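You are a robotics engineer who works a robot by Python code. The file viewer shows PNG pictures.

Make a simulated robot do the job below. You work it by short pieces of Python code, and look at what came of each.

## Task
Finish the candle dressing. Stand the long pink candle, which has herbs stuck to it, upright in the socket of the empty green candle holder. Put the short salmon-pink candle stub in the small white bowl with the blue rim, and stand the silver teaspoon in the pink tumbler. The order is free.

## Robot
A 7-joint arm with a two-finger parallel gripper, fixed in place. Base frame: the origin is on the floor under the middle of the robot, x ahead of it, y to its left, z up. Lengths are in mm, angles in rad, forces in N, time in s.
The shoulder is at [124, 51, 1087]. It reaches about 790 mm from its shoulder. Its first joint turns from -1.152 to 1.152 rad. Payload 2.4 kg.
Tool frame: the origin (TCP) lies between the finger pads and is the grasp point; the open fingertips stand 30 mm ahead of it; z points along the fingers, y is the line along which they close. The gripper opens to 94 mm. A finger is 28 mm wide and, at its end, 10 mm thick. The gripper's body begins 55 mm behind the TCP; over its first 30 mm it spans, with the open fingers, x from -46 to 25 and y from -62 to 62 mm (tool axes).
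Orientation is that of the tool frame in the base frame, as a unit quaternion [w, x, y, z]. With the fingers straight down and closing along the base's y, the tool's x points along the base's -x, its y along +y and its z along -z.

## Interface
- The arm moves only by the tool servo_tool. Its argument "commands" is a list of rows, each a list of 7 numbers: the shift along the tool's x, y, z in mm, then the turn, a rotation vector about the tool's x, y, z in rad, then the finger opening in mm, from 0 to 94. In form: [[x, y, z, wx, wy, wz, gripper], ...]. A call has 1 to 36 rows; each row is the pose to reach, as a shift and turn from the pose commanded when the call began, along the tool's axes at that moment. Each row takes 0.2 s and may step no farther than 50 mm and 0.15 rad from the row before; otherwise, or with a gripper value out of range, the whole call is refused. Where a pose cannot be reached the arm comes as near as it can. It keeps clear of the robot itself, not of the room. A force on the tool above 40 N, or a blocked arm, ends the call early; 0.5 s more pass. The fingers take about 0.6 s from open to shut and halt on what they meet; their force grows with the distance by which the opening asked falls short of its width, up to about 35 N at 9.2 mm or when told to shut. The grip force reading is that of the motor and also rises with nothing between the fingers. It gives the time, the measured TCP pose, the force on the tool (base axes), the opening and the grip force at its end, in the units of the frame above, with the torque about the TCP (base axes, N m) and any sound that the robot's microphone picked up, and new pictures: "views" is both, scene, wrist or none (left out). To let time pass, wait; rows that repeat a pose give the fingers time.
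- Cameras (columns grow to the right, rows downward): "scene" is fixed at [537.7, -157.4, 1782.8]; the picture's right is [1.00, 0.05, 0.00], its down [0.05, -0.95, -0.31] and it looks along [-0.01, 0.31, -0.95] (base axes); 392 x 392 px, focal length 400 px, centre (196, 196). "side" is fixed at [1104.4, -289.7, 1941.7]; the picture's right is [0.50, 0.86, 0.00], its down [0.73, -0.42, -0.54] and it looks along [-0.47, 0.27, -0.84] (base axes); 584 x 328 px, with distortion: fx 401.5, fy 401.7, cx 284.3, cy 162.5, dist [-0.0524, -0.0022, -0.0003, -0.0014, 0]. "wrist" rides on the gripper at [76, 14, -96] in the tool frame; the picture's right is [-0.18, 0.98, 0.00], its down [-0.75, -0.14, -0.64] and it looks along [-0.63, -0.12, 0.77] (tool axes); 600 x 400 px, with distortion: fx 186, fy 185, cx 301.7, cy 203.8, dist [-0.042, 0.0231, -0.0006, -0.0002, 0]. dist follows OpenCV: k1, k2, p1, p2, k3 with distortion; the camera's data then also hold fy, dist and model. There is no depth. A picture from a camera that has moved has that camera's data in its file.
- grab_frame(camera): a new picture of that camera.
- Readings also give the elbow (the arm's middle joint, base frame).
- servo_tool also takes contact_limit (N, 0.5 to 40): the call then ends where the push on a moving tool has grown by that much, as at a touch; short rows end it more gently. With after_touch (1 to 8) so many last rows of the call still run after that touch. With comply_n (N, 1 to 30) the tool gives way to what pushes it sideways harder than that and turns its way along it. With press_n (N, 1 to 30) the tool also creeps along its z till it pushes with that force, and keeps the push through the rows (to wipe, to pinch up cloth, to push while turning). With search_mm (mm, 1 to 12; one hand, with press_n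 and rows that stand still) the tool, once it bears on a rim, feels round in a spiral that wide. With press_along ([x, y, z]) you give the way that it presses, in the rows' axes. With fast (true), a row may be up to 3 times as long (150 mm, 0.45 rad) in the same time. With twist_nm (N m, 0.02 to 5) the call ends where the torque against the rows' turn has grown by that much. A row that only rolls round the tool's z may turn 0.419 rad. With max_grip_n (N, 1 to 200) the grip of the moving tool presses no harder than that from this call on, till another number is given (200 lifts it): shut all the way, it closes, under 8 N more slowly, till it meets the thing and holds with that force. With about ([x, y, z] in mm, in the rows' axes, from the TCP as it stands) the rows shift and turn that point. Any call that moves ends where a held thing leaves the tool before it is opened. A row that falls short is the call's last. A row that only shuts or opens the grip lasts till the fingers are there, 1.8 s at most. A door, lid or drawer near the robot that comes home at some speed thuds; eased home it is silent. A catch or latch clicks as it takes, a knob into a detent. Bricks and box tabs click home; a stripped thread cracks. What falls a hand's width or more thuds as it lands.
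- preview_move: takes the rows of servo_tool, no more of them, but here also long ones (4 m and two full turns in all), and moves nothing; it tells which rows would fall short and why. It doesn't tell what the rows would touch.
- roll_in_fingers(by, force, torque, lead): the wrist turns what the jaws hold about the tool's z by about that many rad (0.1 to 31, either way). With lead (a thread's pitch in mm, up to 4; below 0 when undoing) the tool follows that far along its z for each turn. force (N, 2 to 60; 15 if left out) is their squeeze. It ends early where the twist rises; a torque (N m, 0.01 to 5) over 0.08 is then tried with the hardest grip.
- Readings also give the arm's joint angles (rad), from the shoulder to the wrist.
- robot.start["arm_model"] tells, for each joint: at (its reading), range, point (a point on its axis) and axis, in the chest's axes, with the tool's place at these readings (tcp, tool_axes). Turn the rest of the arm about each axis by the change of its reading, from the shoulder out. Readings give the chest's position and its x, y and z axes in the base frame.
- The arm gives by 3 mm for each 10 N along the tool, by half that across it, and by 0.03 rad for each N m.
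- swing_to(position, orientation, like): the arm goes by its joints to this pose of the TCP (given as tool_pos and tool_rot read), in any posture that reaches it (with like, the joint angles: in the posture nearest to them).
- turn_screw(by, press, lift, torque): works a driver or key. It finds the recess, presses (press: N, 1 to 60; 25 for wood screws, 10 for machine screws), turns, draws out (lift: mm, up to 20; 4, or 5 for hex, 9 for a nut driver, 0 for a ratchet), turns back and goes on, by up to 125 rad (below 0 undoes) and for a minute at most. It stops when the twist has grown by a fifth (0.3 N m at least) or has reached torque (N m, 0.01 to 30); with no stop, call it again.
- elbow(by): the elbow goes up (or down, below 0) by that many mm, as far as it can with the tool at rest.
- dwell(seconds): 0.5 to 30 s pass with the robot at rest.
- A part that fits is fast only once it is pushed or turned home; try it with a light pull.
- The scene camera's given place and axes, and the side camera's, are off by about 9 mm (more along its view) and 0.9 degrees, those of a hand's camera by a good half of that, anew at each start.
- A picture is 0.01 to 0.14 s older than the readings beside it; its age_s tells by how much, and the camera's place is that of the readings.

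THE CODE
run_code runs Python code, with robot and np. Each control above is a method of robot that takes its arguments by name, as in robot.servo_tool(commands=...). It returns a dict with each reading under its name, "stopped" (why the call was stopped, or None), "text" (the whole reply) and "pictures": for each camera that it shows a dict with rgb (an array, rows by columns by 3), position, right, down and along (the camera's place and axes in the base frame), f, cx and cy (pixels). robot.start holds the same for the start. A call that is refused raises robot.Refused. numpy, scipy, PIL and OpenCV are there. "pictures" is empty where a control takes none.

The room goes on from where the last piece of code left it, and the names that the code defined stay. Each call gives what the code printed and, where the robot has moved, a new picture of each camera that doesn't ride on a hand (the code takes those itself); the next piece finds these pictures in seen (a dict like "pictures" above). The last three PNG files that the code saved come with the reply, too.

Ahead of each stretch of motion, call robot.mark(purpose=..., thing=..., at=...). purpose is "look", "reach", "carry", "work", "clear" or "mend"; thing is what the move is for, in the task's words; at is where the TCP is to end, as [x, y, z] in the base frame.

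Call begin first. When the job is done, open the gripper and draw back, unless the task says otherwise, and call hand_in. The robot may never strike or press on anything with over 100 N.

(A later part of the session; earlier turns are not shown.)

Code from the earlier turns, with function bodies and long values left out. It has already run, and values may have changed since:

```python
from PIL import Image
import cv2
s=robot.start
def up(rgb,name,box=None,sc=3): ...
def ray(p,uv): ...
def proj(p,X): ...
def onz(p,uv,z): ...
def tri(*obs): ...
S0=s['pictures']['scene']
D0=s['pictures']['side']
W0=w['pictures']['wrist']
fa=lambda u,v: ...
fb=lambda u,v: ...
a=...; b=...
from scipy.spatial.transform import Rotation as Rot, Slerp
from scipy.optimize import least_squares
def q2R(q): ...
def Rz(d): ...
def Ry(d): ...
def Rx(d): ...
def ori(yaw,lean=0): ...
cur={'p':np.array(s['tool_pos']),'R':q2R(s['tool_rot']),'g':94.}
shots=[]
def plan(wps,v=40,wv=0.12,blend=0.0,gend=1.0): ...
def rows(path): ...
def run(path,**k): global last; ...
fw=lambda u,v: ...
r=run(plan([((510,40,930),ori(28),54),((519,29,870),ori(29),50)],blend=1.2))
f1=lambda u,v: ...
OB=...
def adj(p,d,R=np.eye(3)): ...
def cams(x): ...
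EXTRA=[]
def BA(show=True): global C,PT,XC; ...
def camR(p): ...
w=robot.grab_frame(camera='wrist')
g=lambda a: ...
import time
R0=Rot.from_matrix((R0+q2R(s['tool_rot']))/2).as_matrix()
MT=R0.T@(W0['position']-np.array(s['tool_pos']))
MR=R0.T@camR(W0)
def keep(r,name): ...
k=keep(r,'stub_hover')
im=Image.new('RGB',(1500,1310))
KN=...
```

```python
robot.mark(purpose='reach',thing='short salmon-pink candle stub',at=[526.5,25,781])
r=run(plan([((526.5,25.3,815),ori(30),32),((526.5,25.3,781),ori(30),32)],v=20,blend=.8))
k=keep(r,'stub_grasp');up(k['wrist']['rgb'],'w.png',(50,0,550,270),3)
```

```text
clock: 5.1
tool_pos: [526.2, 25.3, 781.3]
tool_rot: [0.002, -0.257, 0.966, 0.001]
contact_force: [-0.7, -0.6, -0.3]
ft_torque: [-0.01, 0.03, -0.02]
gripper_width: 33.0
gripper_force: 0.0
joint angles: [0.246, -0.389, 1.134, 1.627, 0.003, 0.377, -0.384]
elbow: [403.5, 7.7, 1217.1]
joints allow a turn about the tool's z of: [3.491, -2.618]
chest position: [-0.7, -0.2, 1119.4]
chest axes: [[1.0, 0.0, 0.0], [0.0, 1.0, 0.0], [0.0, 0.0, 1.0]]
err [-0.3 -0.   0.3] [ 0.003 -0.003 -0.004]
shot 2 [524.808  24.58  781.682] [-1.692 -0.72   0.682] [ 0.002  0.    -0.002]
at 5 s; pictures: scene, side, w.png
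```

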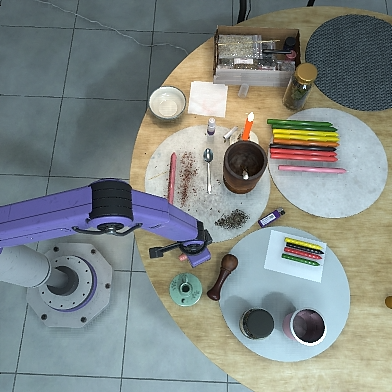

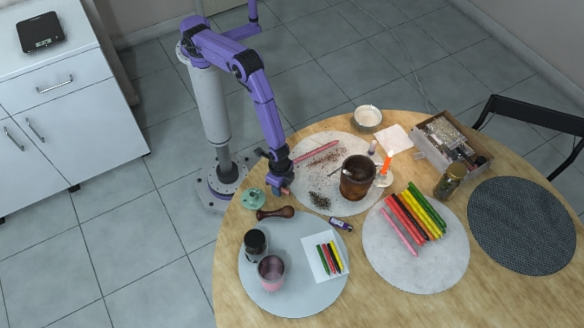

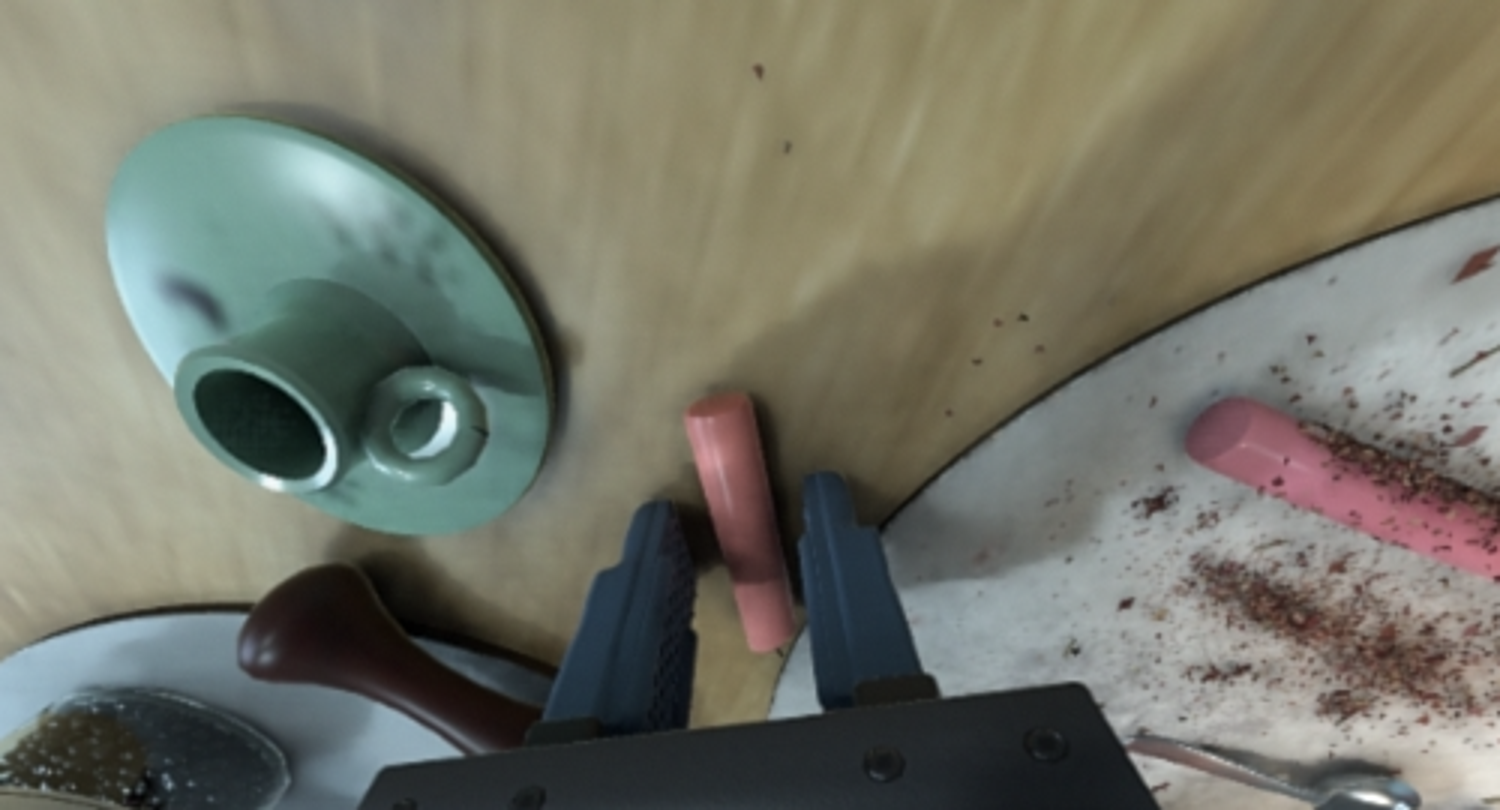

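```python
OB['crumbB'][1][2]=f1(1158,502);OB['crumbC'][1][2]=f1(1477,264)
OB['butt'][1][2]=f1(1219,431);OB['stubL'][1][2]=f1(717,405);OB['stubR'][1][2]=f1(774,643);OB['sock'][1][2]=f1(262,425);OB['spoonend'][1][2]=f1(1127,744)
OB['c1']=('t',{1:f1(734,130),2:f1(758,71)});OB['c2']=('t',{1:f1(752,172),2:f1(787,147)})
OB['c3']=('t',{1:f1(904,272),2:f1(1023,317)});OB['c4']=('t',{1:f1(879,302),2:f1(977,361)});OB['c5']=('t',{1:f1(863,337),2:f1(949,413)})
OB['c6']=('m',{1:f1(1004,479),2:f1(1126,603)});OB['c7']=('m',{1:f1(973,518),2:f1(1074,649)})
BA()
```

```text
cost 47.32190619106224 
 [-1.239 -4.341 10.582 -0.    -0.008 -0.004] [-0.954 -0.545 -3.665  0.003 -0.001  0.008] [ 1.859  1.343 -1.168 -0.016 -0.004  0.006] 
table [749.415   2.695] [0.558 0.424 0.801 0.002 0.002 0.002 1.168 1.019]
crumbA [379.7 304.7 749.6] {'S': 0.1, 'D': 0.4, 0: 0.3}
crumbB [481.2 123.1 752.5] {'S': 0.3, 'D': 0.1, 1: 1.1, 2: 0.3}
crumbC [420.7 140.7 753. ] {'S': 0.2, 'D': 0.3, 1: 1.3, 2: 0.4}
crumbD [414.2 264.  752.4] {'S': 0.5, 0: 0.4, 1: 0.2}
crumbE [518.  427.3 749.6] {'S': 0.8, 0: 1.2, 1: 0.5}
pick [392.3 223.5 751.6] {'S': 1.5, 0: 1.0, 1: 0.6}
tip [460.8 307.3 759.6] {'S': 0.4, 'D': 0.7, 0: 0.4, 1: 0.4}
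butt [460.5 115.  760.5] {'S': 0.5, 'D': 0.3, 1: 0.5, 2: 0.1}
stubL [494.9   7.6 750.6] {'S': 0.4, 'D': 0.8, 1: 0.6, 2: 0.2}
stubR [557.3  43.7 755.2] {'S': 1.2, 'D': 0.2, 1: 0.6, 2: 0.5}
sock [512.6 -69.8 781.7] {'S': 0.4, 'D': 0.2, 0: 1.4, 1: 0.2, 2: 0.2}
spoonend [566.2 191.  753.3] {'S': 0.1, 'D': 0.7, 0: 2.0, 1: 0.6, 2: 0.8}
spoontip [555.7 323.4 760.6] {'S': 0.2, 0: 0.6, 1: 0.3}
paper1 [735.2  95.7 752.3] {'S': 0.4, 'D': 0.4}
paper2 [714.4  -5.9 752.4] {'S': 0.2, 'D': 0.2}
paper3 [858.6 -35.8 752.4] {'S': 0.0, 'D': 0.1}
paper4 [879.8  65.7 752.4] {'S': 0.3, 'D': 0.4}
nap1 [494.5 439.9 749.7] {'S': 0.2, 'D': 0.3}
nap2 [499.6 547.5 749.7] {'S': 0.1, 'D': 0.1}
nap3 [602.5 430.7 749.7] {'S': 0.2, 0: 0.2}
tumb [ 789.1 -148.4  875.3] {'S': 0.0, 'D': 0.0}
mortar [648.7 237.3 882.3] {'S': 0.3, 'D': 0.3}
bowl [434.1 450.2 785. ] {'S': 0.2, 'D': 0.3}
flame [658.5 351.3 917.3] {'S': 0.2, 'D': 0.2}
jar [ 683.3 -145.2  860.4] {'S': 0.2, 'D': 0.2}
c1 [438.8  -1.7 749.8] {1: 0.3, 2: 0.2}
c2 [446.4   6.4 749.7] {1: 0.5, 2: 0.2}
c3 [456.1  63.9 749.7] {1: 0.3, 2: 0.2}
c4 [467.1  59.7 749.7] {1: 0.4, 2: 0.2}
c5 [479.4  59.7 749.8] {1: 0.5, 2: 0.3}
c6 [511.6 140.3 752.5] {1: 0.3, 2: 0.2}
c7 [532.4 138.  752.5] {1: 0.3, 2: 0.2}
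at 5 s; pictures: none, as the robot has not moved
```

```python
r=run([(cur['p'],cur['R'],0.)],max_grip_n=15)
if 8<r['gripper_width']<17:
    robot.mark(purpose='carry',thing='short salmon-pink candle stub to the white bowl',at=[434,450,792])
    r=run(plan([((520,30,880),ori(30),0),((455,230,920),ori(30),0),((434,440,905),ori(30),0),((434,450,860),ori(30),0)],blend=1.0))
    k=keep(r,'bowl_hover');up(k['wrist']['rgb'],'w.png',(50,0,550,330),3)
```

```text
clock: 6.8
tool_pos: [526.1, 25.5, 781.3]
tool_rot: [0.002, -0.259, 0.966, 0.0]
contact_force: [0.8, -0.4, -0.2]
mean force: [-0.11, -0.02, -0.15]
ft_torque: [0.01, -0.04, -0.01]
gripper_width: 14.6
gripper_force: 13.5
joint angles: [0.246, -0.389, 1.134, 1.627, 0.005, 0.377, -0.384]
elbow: [403.5, 7.7, 1217.1]
joints allow a turn about the tool's z of: [3.491, -2.618]
chest position: [-0.7, -0.2, 1119.4]
chest axes: [[1.0, 0.0, 0.0], [0.0, 1.0, 0.0], [0.0, 0.0, 1.0]]
err [-0.4  0.2  0.3] [ 0.001 -0.004  0.   ]
clock: 10.6
tool_pos: [433.9, 451.7, 859.7]
tool_rot: [0.001, -0.258, 0.966, 0.0]
contact_force: [-0.6, 1.0, -0.2]
ft_torque: [-0.02, 0.0, 0.03]
gripper_width: 14.6
gripper_force: 13.6
joint angles: [-0.469, -0.426, 1.164, 1.108, -0.002, 0.866, 0.374]
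elbow: [292.9, 275.9, 1209.3]
joints allow a turn about the tool's z of: [2.618, -3.316]
chest position: [-0.7, -0.2, 1119.4]
chest axes: [[1.0, 0.0, 0.0], [0.0, 1.0, 0.0], [0.0, 0.0, 1.0]]
err [-0.1  1.7 -0.3] [ 0.001 -0.002 -0.002]
shot 3 [433.556 451.027 859.916] [-0.444  1.027 -0.084] [ 0.004 -0.005 -0.   ]
at 11 s; pictures: scene, side, w.png
```

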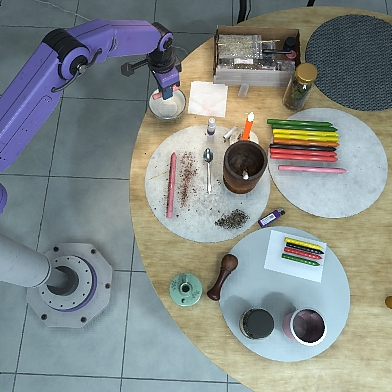

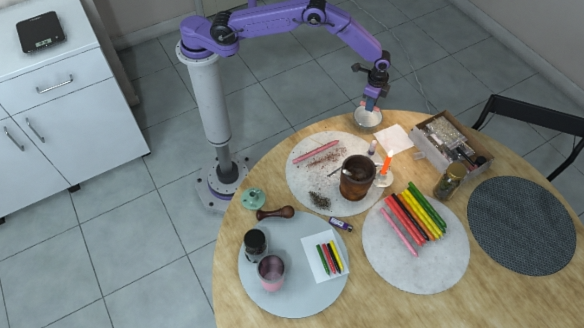

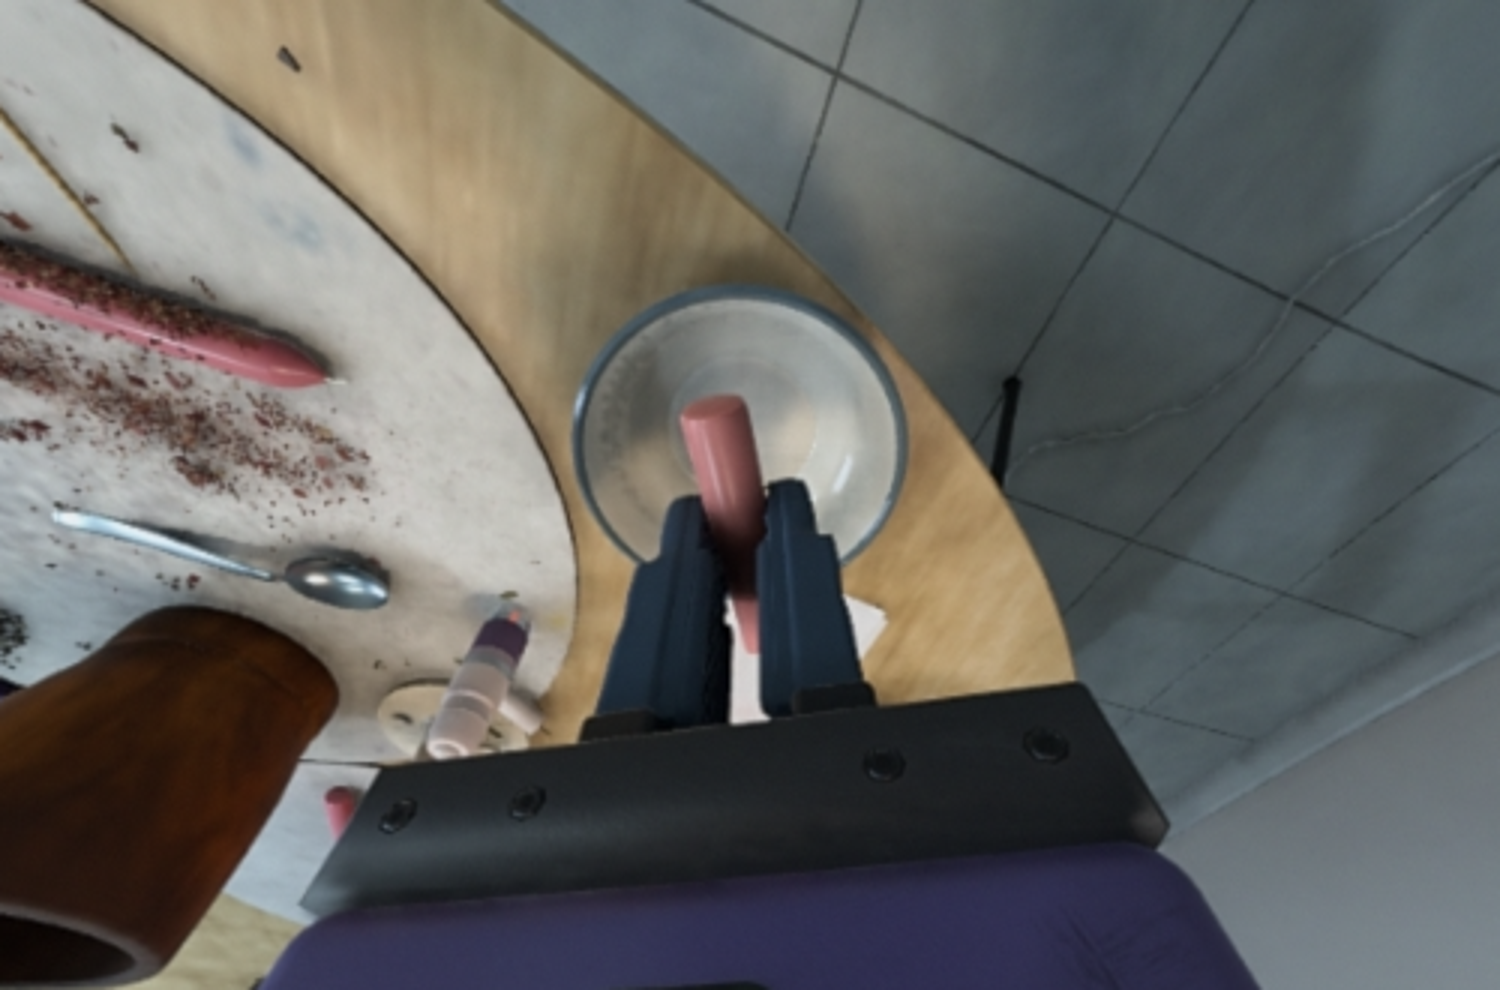

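```python
OB['crumbA'][1][3]=f1(289,59);OB['crumbD'][1][3]=f1(125,138);OB['tip'][1][3]=f1(327,378);OB['spoonend'][1][3]=f1(53,515);OB['spoontip'][1][3]=f1(390,594)
def BA(show=True):
    global XC,PT,C,DS
    names=list(OB);C=cams(np.zeros(20));ns=len(shots);o0=20+6*ns
    X0=[tri(*[(C[c],uv) for c,uv in OB[n][1].items()])[0] for n in names]
    x0=np.r_[np.zeros(18),750,2,np.zeros(6*ns),np.ravel(X0)]
    sig=np.r_[[6,6,9],[.01]*3,[7,7,8],[.01]*3,[3.5]*3,[.006]*3]
    by={}
    for j,n in enumerate(names):
        for c,uv in OB[n][1].items():by.setdefault(c,[]).append((j,uv))
    def cc(x):
        C0=cams(x);C=dict(C0)
        for i in range(ns):C[i]=adj(C0[i],x[20+6*i:26+6*i])
        return C0,C
    def f(x):
        C0,C=cc(x);X=x[o0:].reshape(-1,3);res=[x[:18]/sig,[(x[19]-2)/1.5],x[20:o0]/np.tile([.5]*3+[.002]*3,ns)]
        for c,l in by.items():res.append(((proj(C[c],X[[j for j,_ in l]])-np.array([u for _,u in l]))/.5).ravel())
        res.append([(X[j,2]-x[18]-(x[19] if OB[n][0]=='m' else 0)-.3)/.6 for j,n in enumerate(names) if OB[n][0]])
        for i,c,t,uv in KN:res.append((proj(C0[i if c=='W' else c],shots[i]['p']+shots[i]['R']@np.array(t))[0]-uv)/.7)
        for e in EXTRA:res.append(np.atleast_1d(e(x,C)))
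        return np.concatenate(res)
    o=least_squares(f,x0,loss='soft_l1',x_scale='jac',max_nfev=40);XC=o.x[:20];C=cc(o.x)[1];DS=o.x[20:o0].reshape(-1,6);PT=dict(zip(names,o.x[o0:].reshape(-1,3)))
    sd=np.sqrt(np.diag(np.linalg.inv(o.jac.T@o.jac)))
    print('cost',o.cost,'\n',XC[:6],XC[6:12],XC[12:18],'\ntable',XC[18:],sd[12:20])
    for n in (names if show is True else show):print(n,PT[n].round(1),{c:round(float(np.linalg.norm(proj(C[c],PT[n])[0]-uv)),1) for c,uv in OB[n][1].items()})
BA()
def circ(obs,x0,z=None):
    def f(x): return [np.linalg.norm(onz(C[c],uv,x[2] if z is None else z)[:2]-x[:2])-x[3] for c,uv in obs]
    o=least_squares(f,x0);return o.x.round(1),o.fun.round(1)
print('bowl',circ([(3,f1(*u)) for u in[(572,430),(600,352),(660,302),(735,285),(820,306),(885,365),(909,445),(890,520),(850,562),(600,525),(632,560)]]+[('S',fa(*u)) for u in[(113,170),(190,103),(266,172),(190,239)]]+[('D',fb(*u)) for u in[(612,100),(670,57),(731,107),(674,151)]],[434,450,785,50]))
print('mortar top',circ([(3,f1(*u)) for u in[(0,901),(80,912),(140,940)]]+[('S',fa(*u)) for u in[(418,400),(503,321),(589,402),(503,483)]]+[('D',fb(*u)) for u in[(567,310),(633,258),(704,320),(640,374)]],[648,237,880,50]))
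print('mortar base',circ([(3,f1(*u)) for u in[(150,613),(200,606),(270,626),(325,668)]]+[('S',fa(*u)) for u in[(480,535),(435,516)]]+[('D',fb(*u)) for u in[(615,444),(570,424),(660,426)]],[648,237,752,50],752))
print('tumb',circ([('S',fa(*u)) for u in[(680,1065),(752,993),(830,1068),(757,1143)]]+[('D',fb(*u)) for u in[(227,715),(285,656),(343,715),(285,775)]],[789,-148,875,40]))
```

```text
cost 41.03987971793351 
 [-1.783 -3.011  9.782 -0.002 -0.008 -0.006] [-2.666  0.15  -3.637  0.001 -0.002  0.006] [ 2.33   2.585 -2.081 -0.006 -0.003  0.004] 
table [747.689   3.722] [0.672 0.544 0.88  0.003 0.003 0.002 1.382 1.03 ]
crumbA [380.7 304.3 747.8] {'S': 0.4, 'D': 0.4, 0: 0.5, 3: 0.1}
crumbB [480.9 122.6 751.8] {'S': 0.3, 'D': 0.1, 1: 0.5, 2: 0.2}
crumbC [420.3 140.1 751.9] {'S': 0.2, 'D': 0.2, 1: 0.2, 2: 0.2}
crumbD [413.6 262.6 752.2] {'S': 0.2, 0: 0.2, 1: 0.3, 3: 0.0}
crumbE [517.2 426.5 747.9] {'S': 0.5, 0: 0.8, 1: 0.5}
pick [391.8 222.6 751.5] {'S': 1.7, 0: 0.5, 1: 0.6}
tip [461.3 307.2 759.6] {'S': 0.3, 'D': 0.7, 0: 0.9, 1: 1.7, 3: 0.4}
butt [460.2 115.5 758.6] {'S': 0.4, 'D': 0.4, 1: 0.1, 2: 0.0}
stubL [494.7   7.  751.1] {'S': 0.5, 'D': 0.8, 1: 0.5, 2: 0.1}
stubR [557.1  43.3 755.4] {'S': 1.1, 'D': 0.1, 1: 0.4, 2: 0.4}
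sock [512.3 -70.2 783.1] {'S': 0.3, 'D': 0.1, 0: 0.3, 1: 0.2, 2: 0.1}
spoonend [565.1 189.6 753.2] {'S': 0.3, 'D': 0.6, 0: 1.5, 1: 0.0, 2: 0.6, 3: 0.9}
spoontip [555.5 322.  761.6] {'S': 0.1, 0: 0.5, 1: 1.1, 3: 0.2}
paper1 [734.7  94.9 751.6] {'S': 0.4, 'D': 0.4}
paper2 [713.7  -6.6 751.7] {'S': 0.1, 'D': 0.2}
paper3 [857.8 -36.7 751.7] {'S': 0.0, 'D': 0.1}
paper4 [879.2  64.7 751.7] {'S': 0.3, 'D': 0.4}
nap1 [494.5 439.5 747.9] {'S': 0.2, 'D': 0.3}
nap2 [499.8 547.1 748. ] {'S': 0.1, 'D': 0.1}
nap3 [602.7 429.9 748.1] {'S': 0.3, 0: 0.2}
tumb [ 788.2 -149.   875.1] {'S': 0.0, 'D': 0.0}
mortar [648.4 236.8 881.4] {'S': 0.3, 'D': 0.4}
bowl [434.3 449.9 783.5] {'S': 0.2, 'D': 0.3}
flame [658.4 350.8 916.1] {'S': 0.2, 'D': 0.2}
jar [ 682.5 -145.7  860.3] {'S': 0.2, 'D': 0.2}
c1 [438.4  -2.5 748. ] {1: 0.1, 2: 0.1}
c2 [446.1   5.8 748. ] {1: 0.2, 2: 0.1}
c3 [455.8  64.  748. ] {1: 0.1, 2: 0.1}
c4 [467.   59.7 747.9] {1: 0.2, 2: 0.2}
c5 [479.5  59.8 748. ] {1: 0.3, 2: 0.2}
c6 [511.3 140.1 751.7] {1: 0.2, 2: 0.1}
c7 [532.2 137.8 751.7] {1: 0.1, 2: 0.1}
bowl (array([436. , 449.6, 786.3,  55. ]), array([-0.1, -0.3, -0.6, -0.8, -1. , -0.6,  0. ,  1. ,  0.2, -0.3, -0. ,
        1. , -0.8, -1.5,  1.8, -0.1,  1.3,  0.1,  0.8]))
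mortar top (array([648.3, 238.4, 880.8,  53.4]), array([-2. ,  3.1, -1.2, -0.8,  0.5, -0.1,  1.5, -0.3,  0.2,  0. , -0.8]))
mortar base (array([649.1, 238.7, 752. ,  45.9]), array([ 0.6,  0.7,  0.3, -1.3, -0.6, -0.5, -0.7,  0.1,  1.3]))
tumb (array([ 788. , -148.7,  875.8,   40. ]), array([ 0.9, -0.8,  1. , -1.3, -0.7,  0.9, -1.2,  1.1]))
at 11 s; pictures: none, as the robot has not moved
```

```python
robot.mark(purpose='carry',thing='short salmon-pink candle stub into the white bowl',at=[436,450,792])
def line(p1,n,g=None,R=None):
    p0=cur['p'].copy();return [(p0+(np.array(p1,float)-p0)*(i+1)/n,cur['R'] if R is None else R,cur['g'] if g is None else g) for i in range(n)]
r=run(plan([((436.5,449.5,812),ori(30),0)],v=25))
r=run(line((436.5,449.5,783),9),contact_limit=2.5)
k=keep(r,'bowl_down');up(k['wrist']['rgb'],'w.png',(50,0,550,330),3)
```

```text
clock: 11.8
tool_pos: [436.0, 450.2, 812.2]
tool_rot: [0.001, -0.259, 0.966, 0.0]
contact_force: [0.1, 0.3, 0.1]
ft_torque: [0.0, 0.0, -0.01]
gripper_width: 14.6
gripper_force: 13.4
joint angles: [-0.482, -0.403, 1.286, 1.045, -0.002, 0.806, 0.363]
elbow: [297.8, 282.6, 1176.4]
joints allow a turn about the tool's z of: [2.618, -3.316]
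chest position: [-0.7, -0.2, 1119.4]
chest axes: [[1.0, 0.0, 0.0], [0.0, 1.0, 0.0], [0.0, 0.0, 1.0]]
err [-0.5  0.7  0.2] [ 0.001 -0.002  0.   ]
clock: 13.8
tool_pos: [436.4, 450.5, 794.2]
tool_rot: [0.002, -0.258, 0.966, 0.0]
contact_force: [-1.2, 0.5, 0.3]
ft_torque: [-0.01, 0.02, 0.0]
gripper_width: 14.6
gripper_force: 13.1
joint angles: [-0.492, -0.391, 1.337, 1.005, -0.002, 0.794, 0.36]
elbow: [302.8, 288.9, 1160.9]
joints allow a turn about the tool's z of: [2.793, -3.316]
chest position: [-0.7, -0.2, 1119.4]
chest axes: [[1.0, 0.0, 0.0], [0.0, 1.0, 0.0], [0.0, 0.0, 1.0]]
stopped in row 7: the force on the tool changed by as much as was asked; the commanded pose now lies on the row's line, as far along as the tool got
err [-0.1  1.  11.2] [ 0.001 -0.004 -0.002]
shot 4 [435.514 449.112 795.149] [-0.886 -1.388  0.949] [0.001 0.001 0.001]
at 14 s; pictures: scene, side, w.png
```

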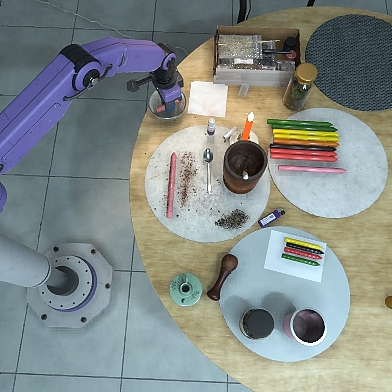

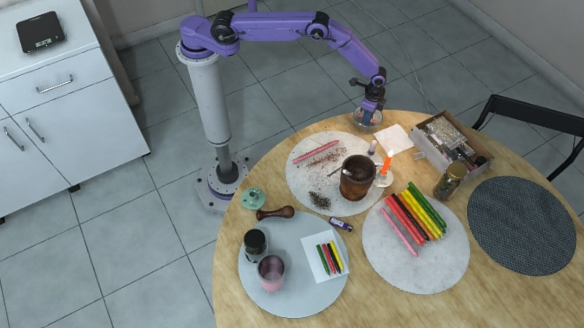

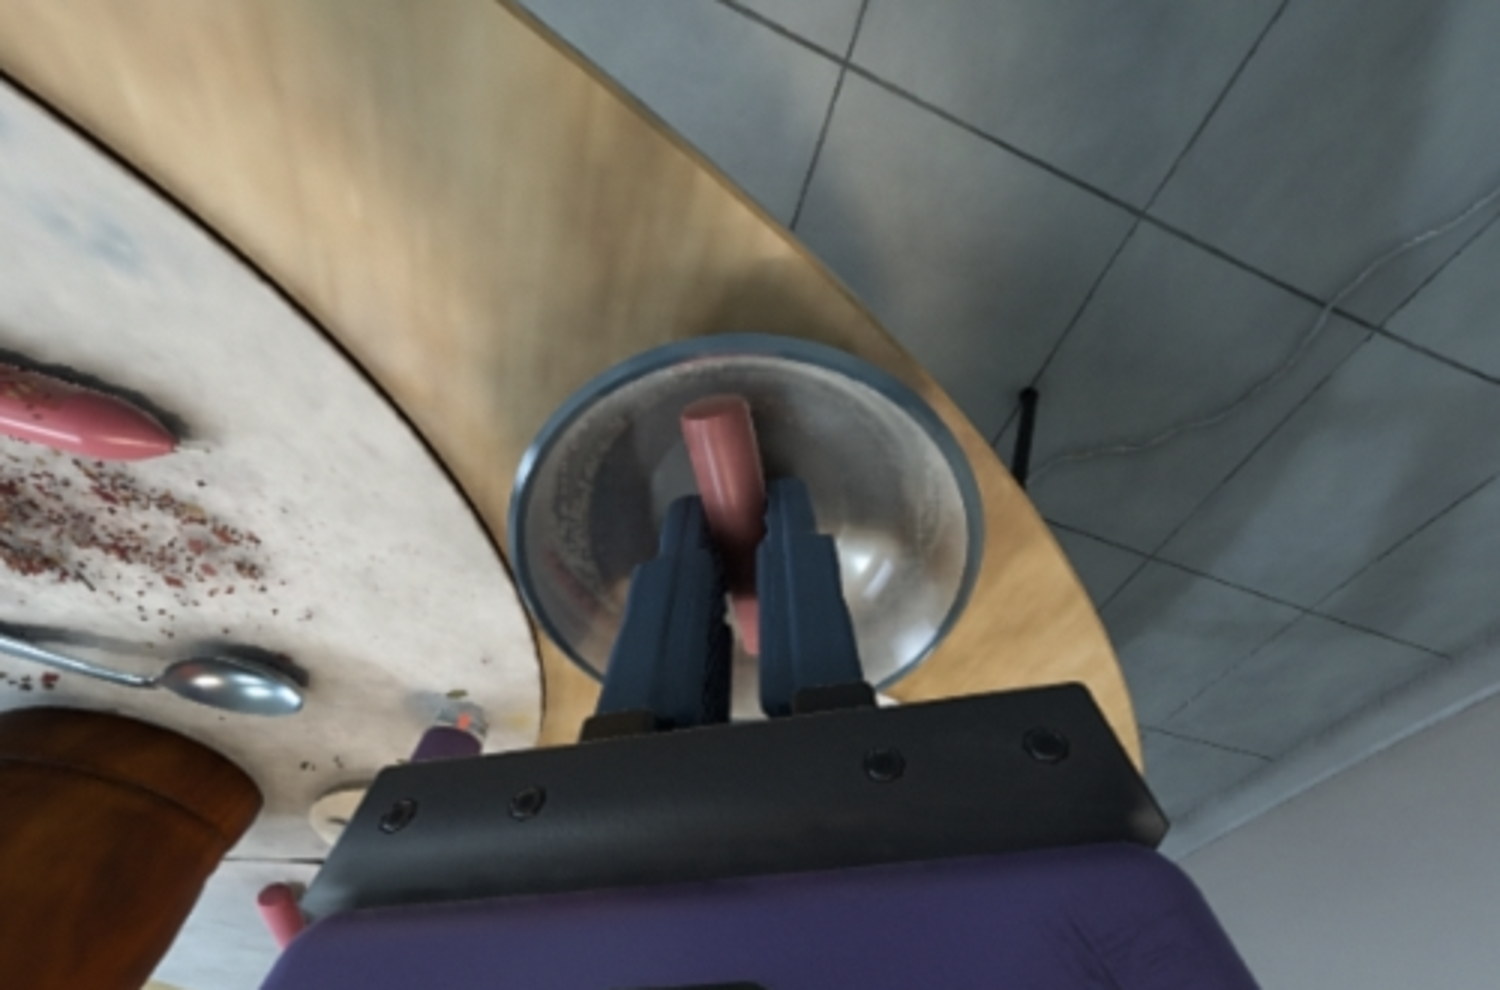

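```python
def toolray(i,uv,c=None):
    k=shots[i];o,v=ray(cams(XC)[i] if c is None else C[c],uv);return k['R'].T@(o-k['p']),k['R'].T@v
def tp(i,uv,ax,val,c=None):
    o,v=toolray(i,uv,c);return o+v*(val-o[ax])/v[ax]
for u in[(382,767),(1085,683),(303,905),(1170,825),(1150,845),(310,925),(1260,988)]:print(u,tp(4,f1(*u),0,22),tp(4,f1(*u),0,25))
def draw(i,c,box,sc,pts=None,tool=False):
    k=shots[i];im=np.array(Image.fromarray(k[{'S':'scene','D':'side','W':'wrist'}[c]]['rgb']).crop(box).resize((int((box[2]-box[0])*sc),int((box[3]-box[1])*sc)),Image.BICUBIC))
    if pts is not None:
        P=np.array(pts,float)
        if tool:P=P@k['R'].T+k['p']
        for u in proj((cams(XC)[i] if tool else C[i]) if c=='W' else C[c],P):cv2.circle(im,(int(round((u[0]+.5-box[0])*sc)),int(round((u[1]+.5-box[1])*sc))),2,(255,255,0),-1)
    return Image.fromarray(im)
def side_by(ims,name):
    im=Image.new('RGB',(sum(i.width for i in ims),max(i.height for i in ims)));x=0
    for i in ims:im.paste(i,(x,0));x+=i.width
    im.save(name)
pp=[(76,14,-96),(25,62,-55),(25,-62,-55),(-25,62,-55),(-25,-62,-55),(0,0,-198)]
side_by([draw(3,'S',(110,10,200,110),8,pp,True),draw(3,'D',(335,40,405,120),10,pp,True)],'a.png')
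side_by([draw(2,'S',(135,205,225,285),8,pp,True),draw(2,'D',(240,125,310,205),10,pp,True)],'b.png')
print('neck',tri((C[4],f1(158,683)),(C[3],f1(283,579)),(C[2],f1(1312,798)),(C[1],f1(1175,645)),(C['S'],fa(354,412))))
print('tip',tri((C[4],f1(303,703)),(C[3],f1(390,594)),(C['S'],fa(351,352))))
print('candle tip',tri((C[4],f1(177,440)),(C[3],f1(327,378)),(C['S'],fa(217,368)),(C['D'],fb(557,204))))
sp=[(565.1+(y-189.6)*(555.5-565.1)/132.4,y,z) for y in range(190,325,10) for z in(751.5,761.5)]
a=draw(3,'W',(55,155,195,215),10,sp);b=draw(2,'W',(410,225,550,285),10,sp);im=Image.new('RGB',(1400,1200));im.paste(a,(0,0));im.paste(b,(0,600));im.save('w.png')
```

```text
(382, 767) [ 22.    -47.824 -52.33 ] [ 25.    -44.359 -54.792]
(1085, 683) [ 22.     46.896 -53.059] [ 25.     45.289 -55.482]
(303, 905) [ 22.    -47.338 -71.247] [ 25.    -43.899 -72.696]
(1170, 825) [ 22.     46.694 -71.554] [ 25.     45.098 -72.987]
(1150, 845) [ 22.     43.995 -73.262] [ 25.     42.543 -74.603]
(310, 925) [ 22.    -44.782 -73.598] [ 25.    -41.48  -74.921]
(1260, 988) [ 22.     45.839 -84.865] [ 25.     44.288 -85.585]
Traceback (most recent call last):
  File "code14", line 21, in <module>
    print('neck',tri((C[4],f1(158,683)),(C[3],f1(283,579)),(C[2],f1(1312,798)),(C[1],f1(1175,645)),(C['S'],fa(354,412))))
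                      ~^^^
KeyError: 4
at 14 s; pictures: a.png, b.png
```

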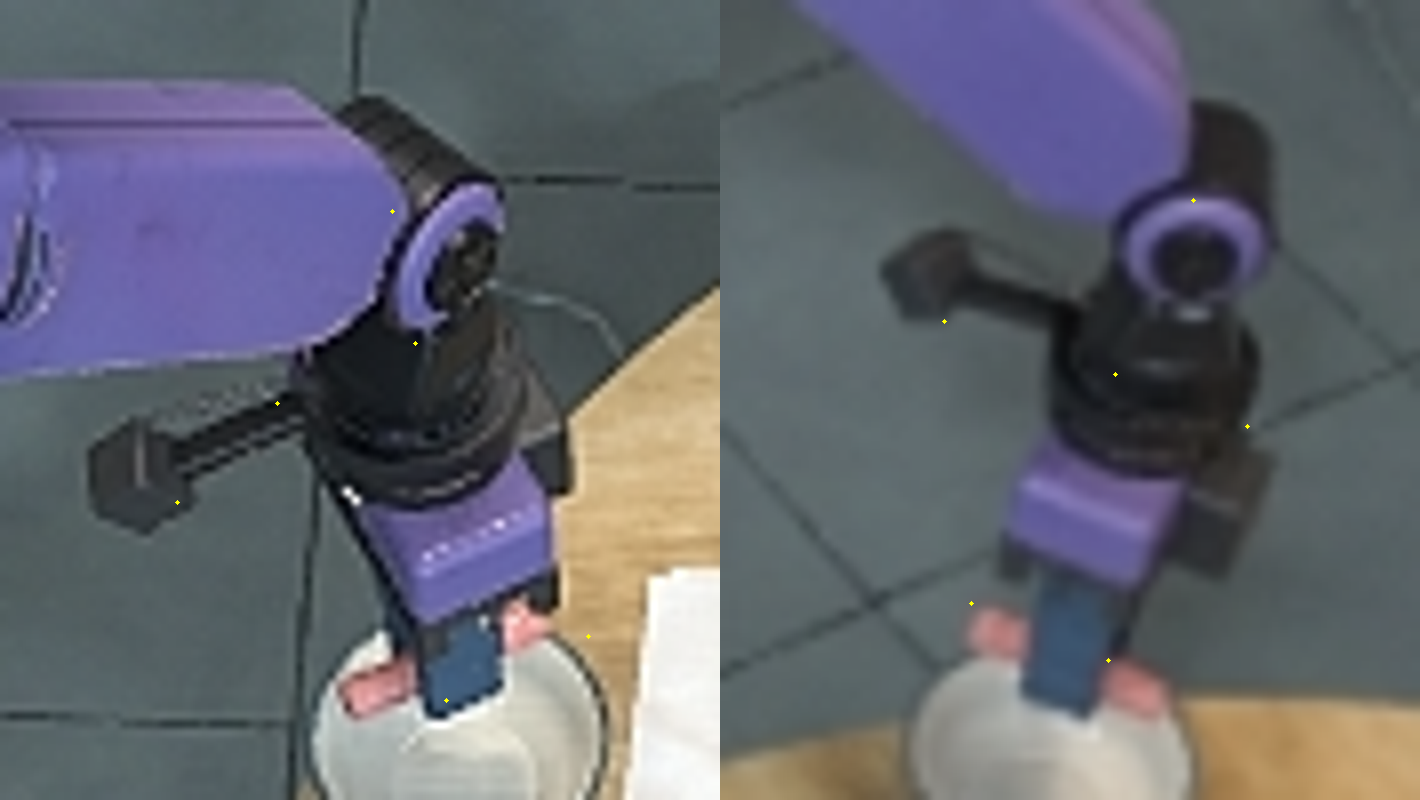

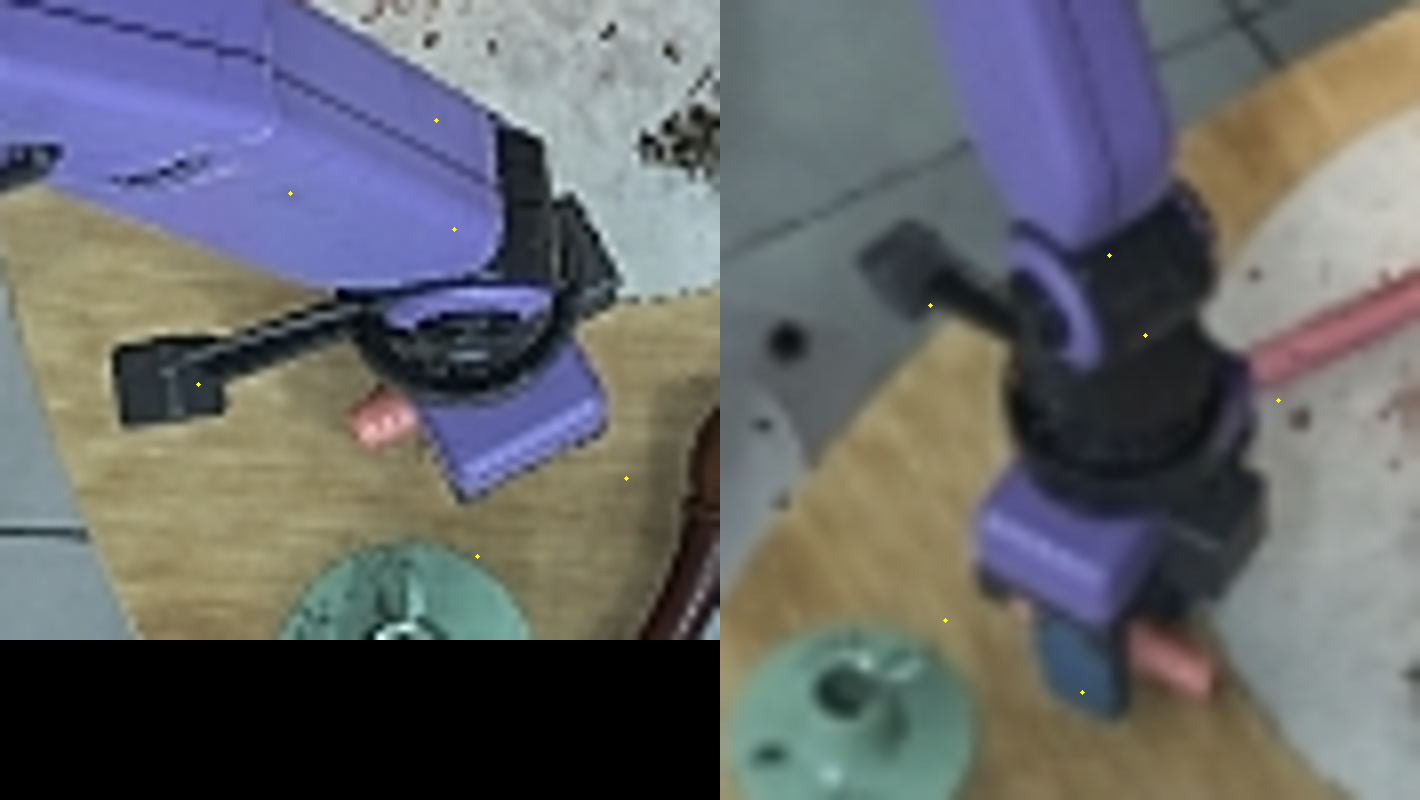

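```python
OB['neck']=(None,{4:f1(158,683),3:f1(283,579),2:f1(1312,798),1:f1(1175,645),'S':fa(354,412)})
OB['spoontip'][1][4]=f1(303,703);OB['tip'][1][4]=f1(177,440);del OB['tip'][1][1]
OB['c8']=('m',{4:f1(456,694),3:f1(507,595),'S':(190+155/10-.5,105+291/10-.5)})
OB['c9']=('m',{4:f1(49,681),3:f1(193,581)})
BA(['neck','spoontip','spoonend','tip','butt','c8','c9','sock'])
e,t=PT['spoonend'],PT['spoontip']
sp=[(e[0]+(y-e[1])*(t[0]-e[0])/(t[1]-e[1]),y,z) for y in range(190,325,10) for z in(751.5,761.5)]
a=draw(3,'W',(55,155,195,215),10,sp);b=draw(2,'W',(410,225,550,285),10,sp);im=Image.new('RGB',(1400,1200));im.paste(a,(0,0));im.paste(b,(0,600));im.save('w.png')
```

```text
cost 47.31543844825339 
 [-1.588 -2.345  9.632 -0.003 -0.008 -0.005] [-2.447  1.294 -4.177  0.001 -0.001  0.007] [ 2.253  2.296 -2.073 -0.007 -0.002  0.001] 
table [747.815   3.805] [0.644 0.494 0.865 0.002 0.003 0.002 1.316 0.99 ]
neck [562.1 276.4 761.4] {4: 0.3, 3: 0.7, 2: 0.9, 1: 0.8, 'S': 1.1}
spoontip [555.3 322.2 762.3] {'S': 0.1, 0: 0.3, 1: 1.7, 3: 0.2, 4: 0.9}
spoonend [564.6 189.8 753.3] {'S': 0.4, 'D': 0.4, 0: 1.5, 1: 0.0, 2: 0.5, 3: 0.7}
tip [461.6 305.9 757.7] {'S': 0.4, 'D': 0.5, 0: 0.6, 3: 0.7, 4: 1.0}
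butt [459.8 115.5 758.8] {'S': 0.3, 'D': 0.3, 1: 0.2, 2: 0.0}
c8 [547.6 370.2 751.9] {4: 0.3, 3: 0.4, 'S': 0.0}
c9 [587.  230.7 751.9] {4: 0.1, 3: 0.2}
sock [512.5 -70.  783.2] {'S': 0.2, 'D': 0.2, 0: 0.3, 1: 0.2, 2: 0.2}
at 14 s; pictures: w.png
```

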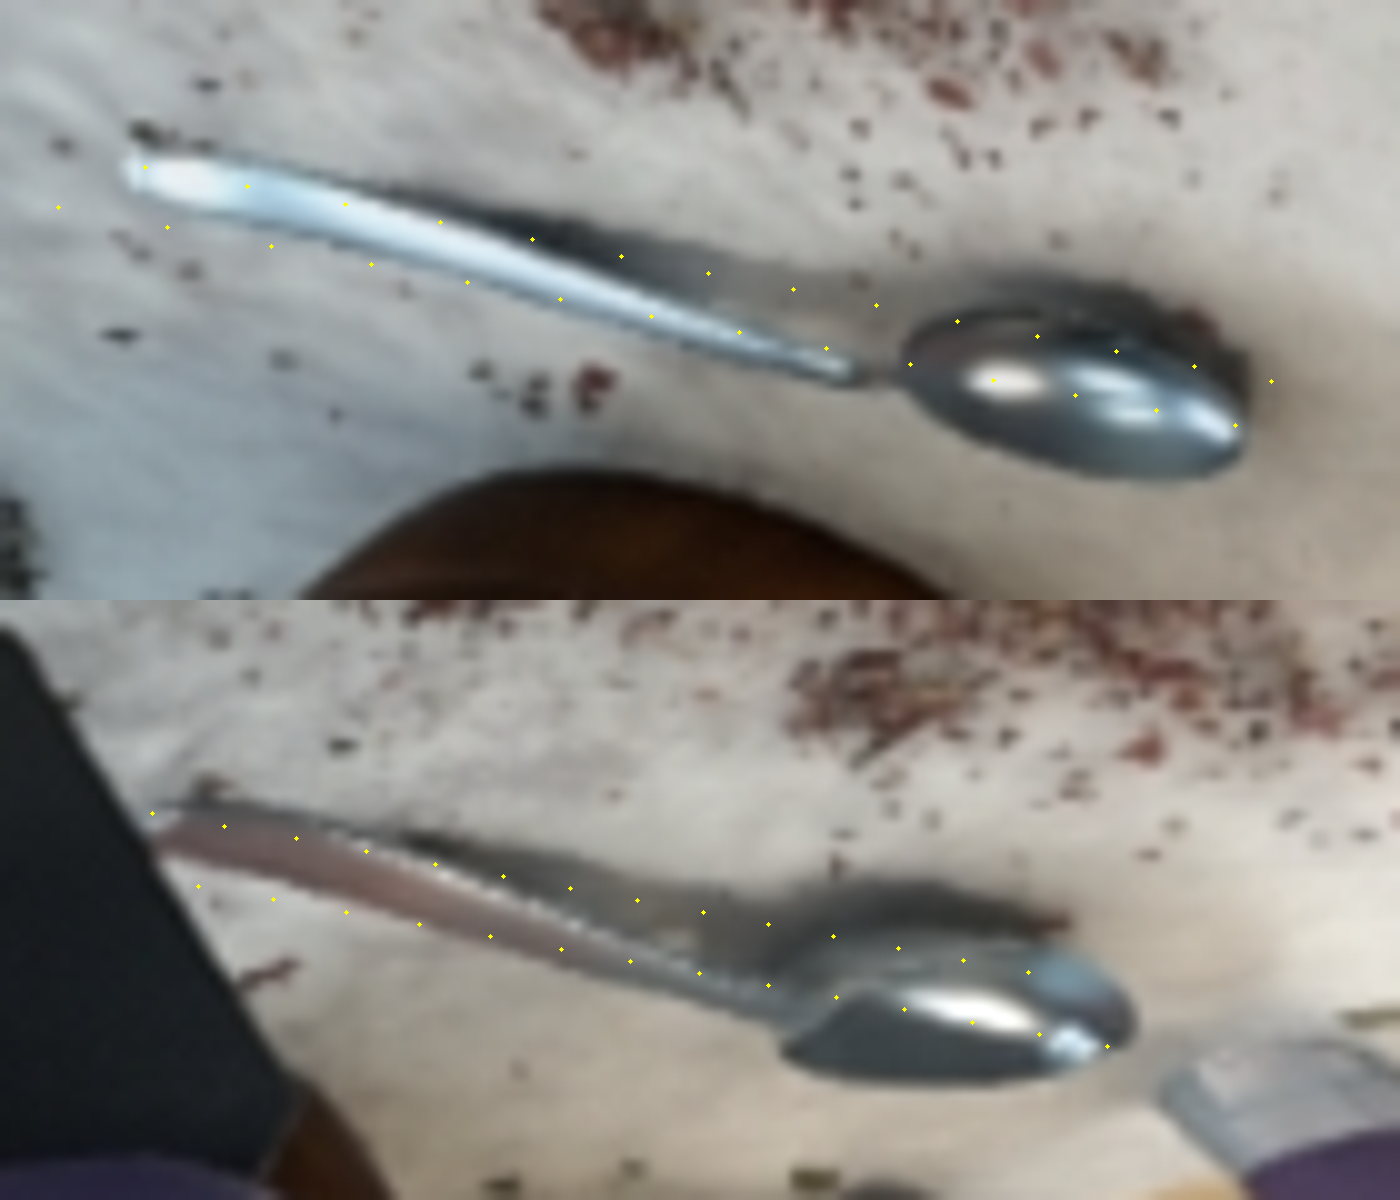

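```python
def boxpts(x,y,z,n=7): return np.array(np.meshgrid(np.linspace(*x,n),np.linspace(*y,n),np.linspace(*z,n))).reshape(3,-1).T
def hand(g):
    h=g/2
    a=np.linspace(0,2*np.pi,16)
    return np.r_[boxpts((-14,14),(h,h+10),(0,30)),boxpts((-14,14),(-h-10,-h),(0,30)),boxpts((-15,15),(h,h+15),(-55,0)),boxpts((-15,15),(-h-15,-h),(-55,0)),
      boxpts((-25,25),(-46,46),(-105,-55)),boxpts((-46,-20),(-22,22),(-100,-55)),boxpts((68,102),(0,32),(-122,-88)),
      np.array([[42*np.cos(t),42*np.sin(t),z] for t in a for z in range(-235,-100,15)])]
OBS={'mortar':(648.5,238.5,54,895),'lit':(658,351,25,935),'bottle':(565,372,13,825),'jar':(682.5,-145.7,40,862),'tumb':(788,-148.7,41,877),'holder':(512.5,-70,45,785),'herbjar':(790,460,35,900),'bowl':(436,450,56,787)}
def clear(path,gmin=10):
    out={}
    for i,(p,R,g) in enumerate(path):
        H=hand(max(g,gmin))@R.T+p
        for n,(x,y,rr,zt) in OBS.items():
            dr=np.hypot(H[:,0]-x,H[:,1]-y)-rr;dz=H[:,2]-zt
            d=np.where((dr<0)&(dz<0),np.maximum(dr,dz),np.hypot(np.maximum(dr,0),np.maximum(dz,0))).min()
            if d<out.get(n,(1e9,))[0]:out[n]=(round(float(d),1),i)
        d=H[:,2].min()-752
        if d<out.get('table',(1e9,))[0]:out['table']=(round(float(d),1),i)
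    return out
CORN=np.array([-14,0,30.])
Rs=ori(-86.5,52);ps=np.array([562.5,229,752])-Rs@CORN
p0=cur['p']
pre=ps+np.array([1,-15,30])
path=plan([(p0+[0,0,75],cur['R'],30),((450,380,905),ori(8,5),30),((520,200,880),ori(-65,40),30),(pre,Rs,28)],blend=1.0)
print(len(path),ps,clear(path),clear([(ps,Rs,28)]))
print(robot.preview_move(commands=rows(path))['text'])
for lq in(33,36,39):
    Rq=ori(-11,-lq);pq=np.array([806,-152,862])-Rq@CORN
    far=path[3::4]+[(ps,Rs,28),(ps+[0,-30,150],Rs,0),(np.array([620,30,1000]),ori(-50,10),0),(pq+[0,0,130],Rq,0),(pq,Rq,0)]
    print(lq,robot.preview_move(commands=rows(far))['text'])
```

```text
23 [563.417 214.007 781.502] {'mortar': (8.4, 22), 'lit': (97.5, 11), 'bottle': (80.7, 10), 'jar': (139.5, 22), 'tumb': (201.1, 22), 'holder': (124.8, 22), 'herbjar': (256.2, 8), 'bowl': (-12.8, 0), 'table': (22.2, 0)} {'mortar': (4.3, 0), 'lit': (101.3, 0), 'bottle': (112.4, 0), 'jar': (140.8, 0), 'tumb': (204.5, 0), 'holder': (111.1, 0), 'herbjar': (259.9, 0), 'bowl': (173.0, 0), 'table': (0.0, 0)}
every row is in reach
33 every row is in reach
36 every row is in reach
39 every row is in reach
at 14 s; pictures: scene, side
```

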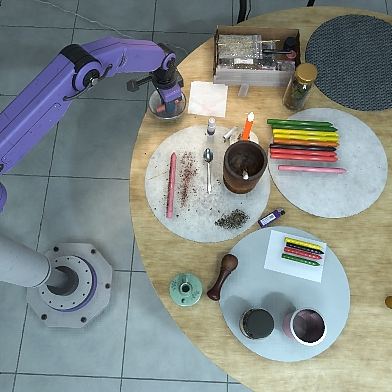

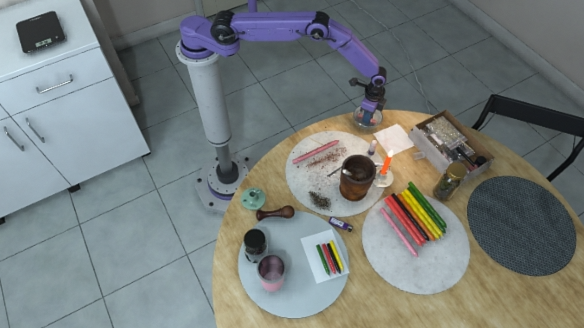

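```python
OBS['mortar']=(648.5,238.5,54,883);OBS['mspoon']=(648,192,12,910)
robot.mark(purpose='clear',thing='short salmon-pink candle stub',at=[436,450,865])
r=run([(cur['p'],cur['R'],28.)])
p0=cur['p'];pre=ps+np.array([0,-18,28])
path=plan([(p0+[0,0,75],cur['R'],28),((450,380,905),ori(8,5),28),((515,200,875),ori(-68,42),28),(pre,Rs,28)],blend=1.0)
print(clear(path[4:]),clear([(ps,Rs,28)]))
robot.mark(purpose='reach',thing='silver teaspoon',at=[round(float(v)) for v in ps])
r=run(path)
k=keep(r,'spoon_hover');up(k['wrist']['rgb'],'w.png',(50,0,550,330),3)
```

```text
clock: 14.3
tool_pos: [436.3, 450.5, 794.2]
tool_rot: [0.002, -0.259, 0.966, 0.0]
contact_force: [0.1, -0.4, -0.5]
mean force: [-0.27, 0.37, 0.14]
ft_torque: [0.01, -0.02, 0.0]
gripper_width: 28.3
gripper_force: 0.1
joint angles: [-0.492, -0.391, 1.339, 1.007, -0.002, 0.794, 0.36]
elbow: [302.8, 288.9, 1160.9]
joints allow a turn about the tool's z of: [2.793, -3.316]
chest position: [-0.7, -0.2, 1119.4]
chest axes: [[1.0, 0.0, 0.0], [0.0, 1.0, 0.0], [0.0, 0.0, 1.0]]
err [-0.1  0.   0. ] [-0.    -0.     0.002]
{'mortar': (9.7, 18), 'lit': (99.8, 7), 'bottle': (81.9, 6), 'jar': (136.7, 18), 'tumb': (199.3, 18), 'holder': (121.2, 18), 'herbjar': (257.1, 4), 'bowl': (72.4, 0), 'mspoon': (30.6, 18), 'table': (28.0, 18)} {'mortar': (4.3, 0), 'lit': (101.3, 0), 'bottle': (112.4, 0), 'jar': (140.8, 0), 'tumb': (204.5, 0), 'holder': (111.1, 0), 'herbjar': (259.9, 0), 'bowl': (173.0, 0), 'mspoon': (25.1, 0), 'table': (0.0, 0)}
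clock: 19.4
tool_pos: [564.5, 196.7, 808.9]
tool_rot: [-0.319, 0.617, 0.654, 0.299]
contact_force: [0.6, -0.7, 0.4]
ft_torque: [-0.01, 0.02, 0.01]
gripper_width: 28.3
gripper_force: 0.0
joint angles: [-0.059, -0.012, 1.356, 1.29, 1.222, 0.993, 0.609]
elbow: [423.7, 29.7, 1157.7]
joints allow a turn about the tool's z of: [2.269, -3.665]
chest position: [-0.7, -0.2, 1119.4]
chest axes: [[1.0, 0.0, 0.0], [0.0, 1.0, 0.0], [0.0, 0.0, 1.0]]
err [ 1.083  0.693 -0.602] [-0.003  0.002 -0.002]
shot 5 [564.073 196.353 811.188] [0.656 0.346 1.686] [-0.002  0.003 -0.001]
at 19 s; pictures: scene, side, w.png
```

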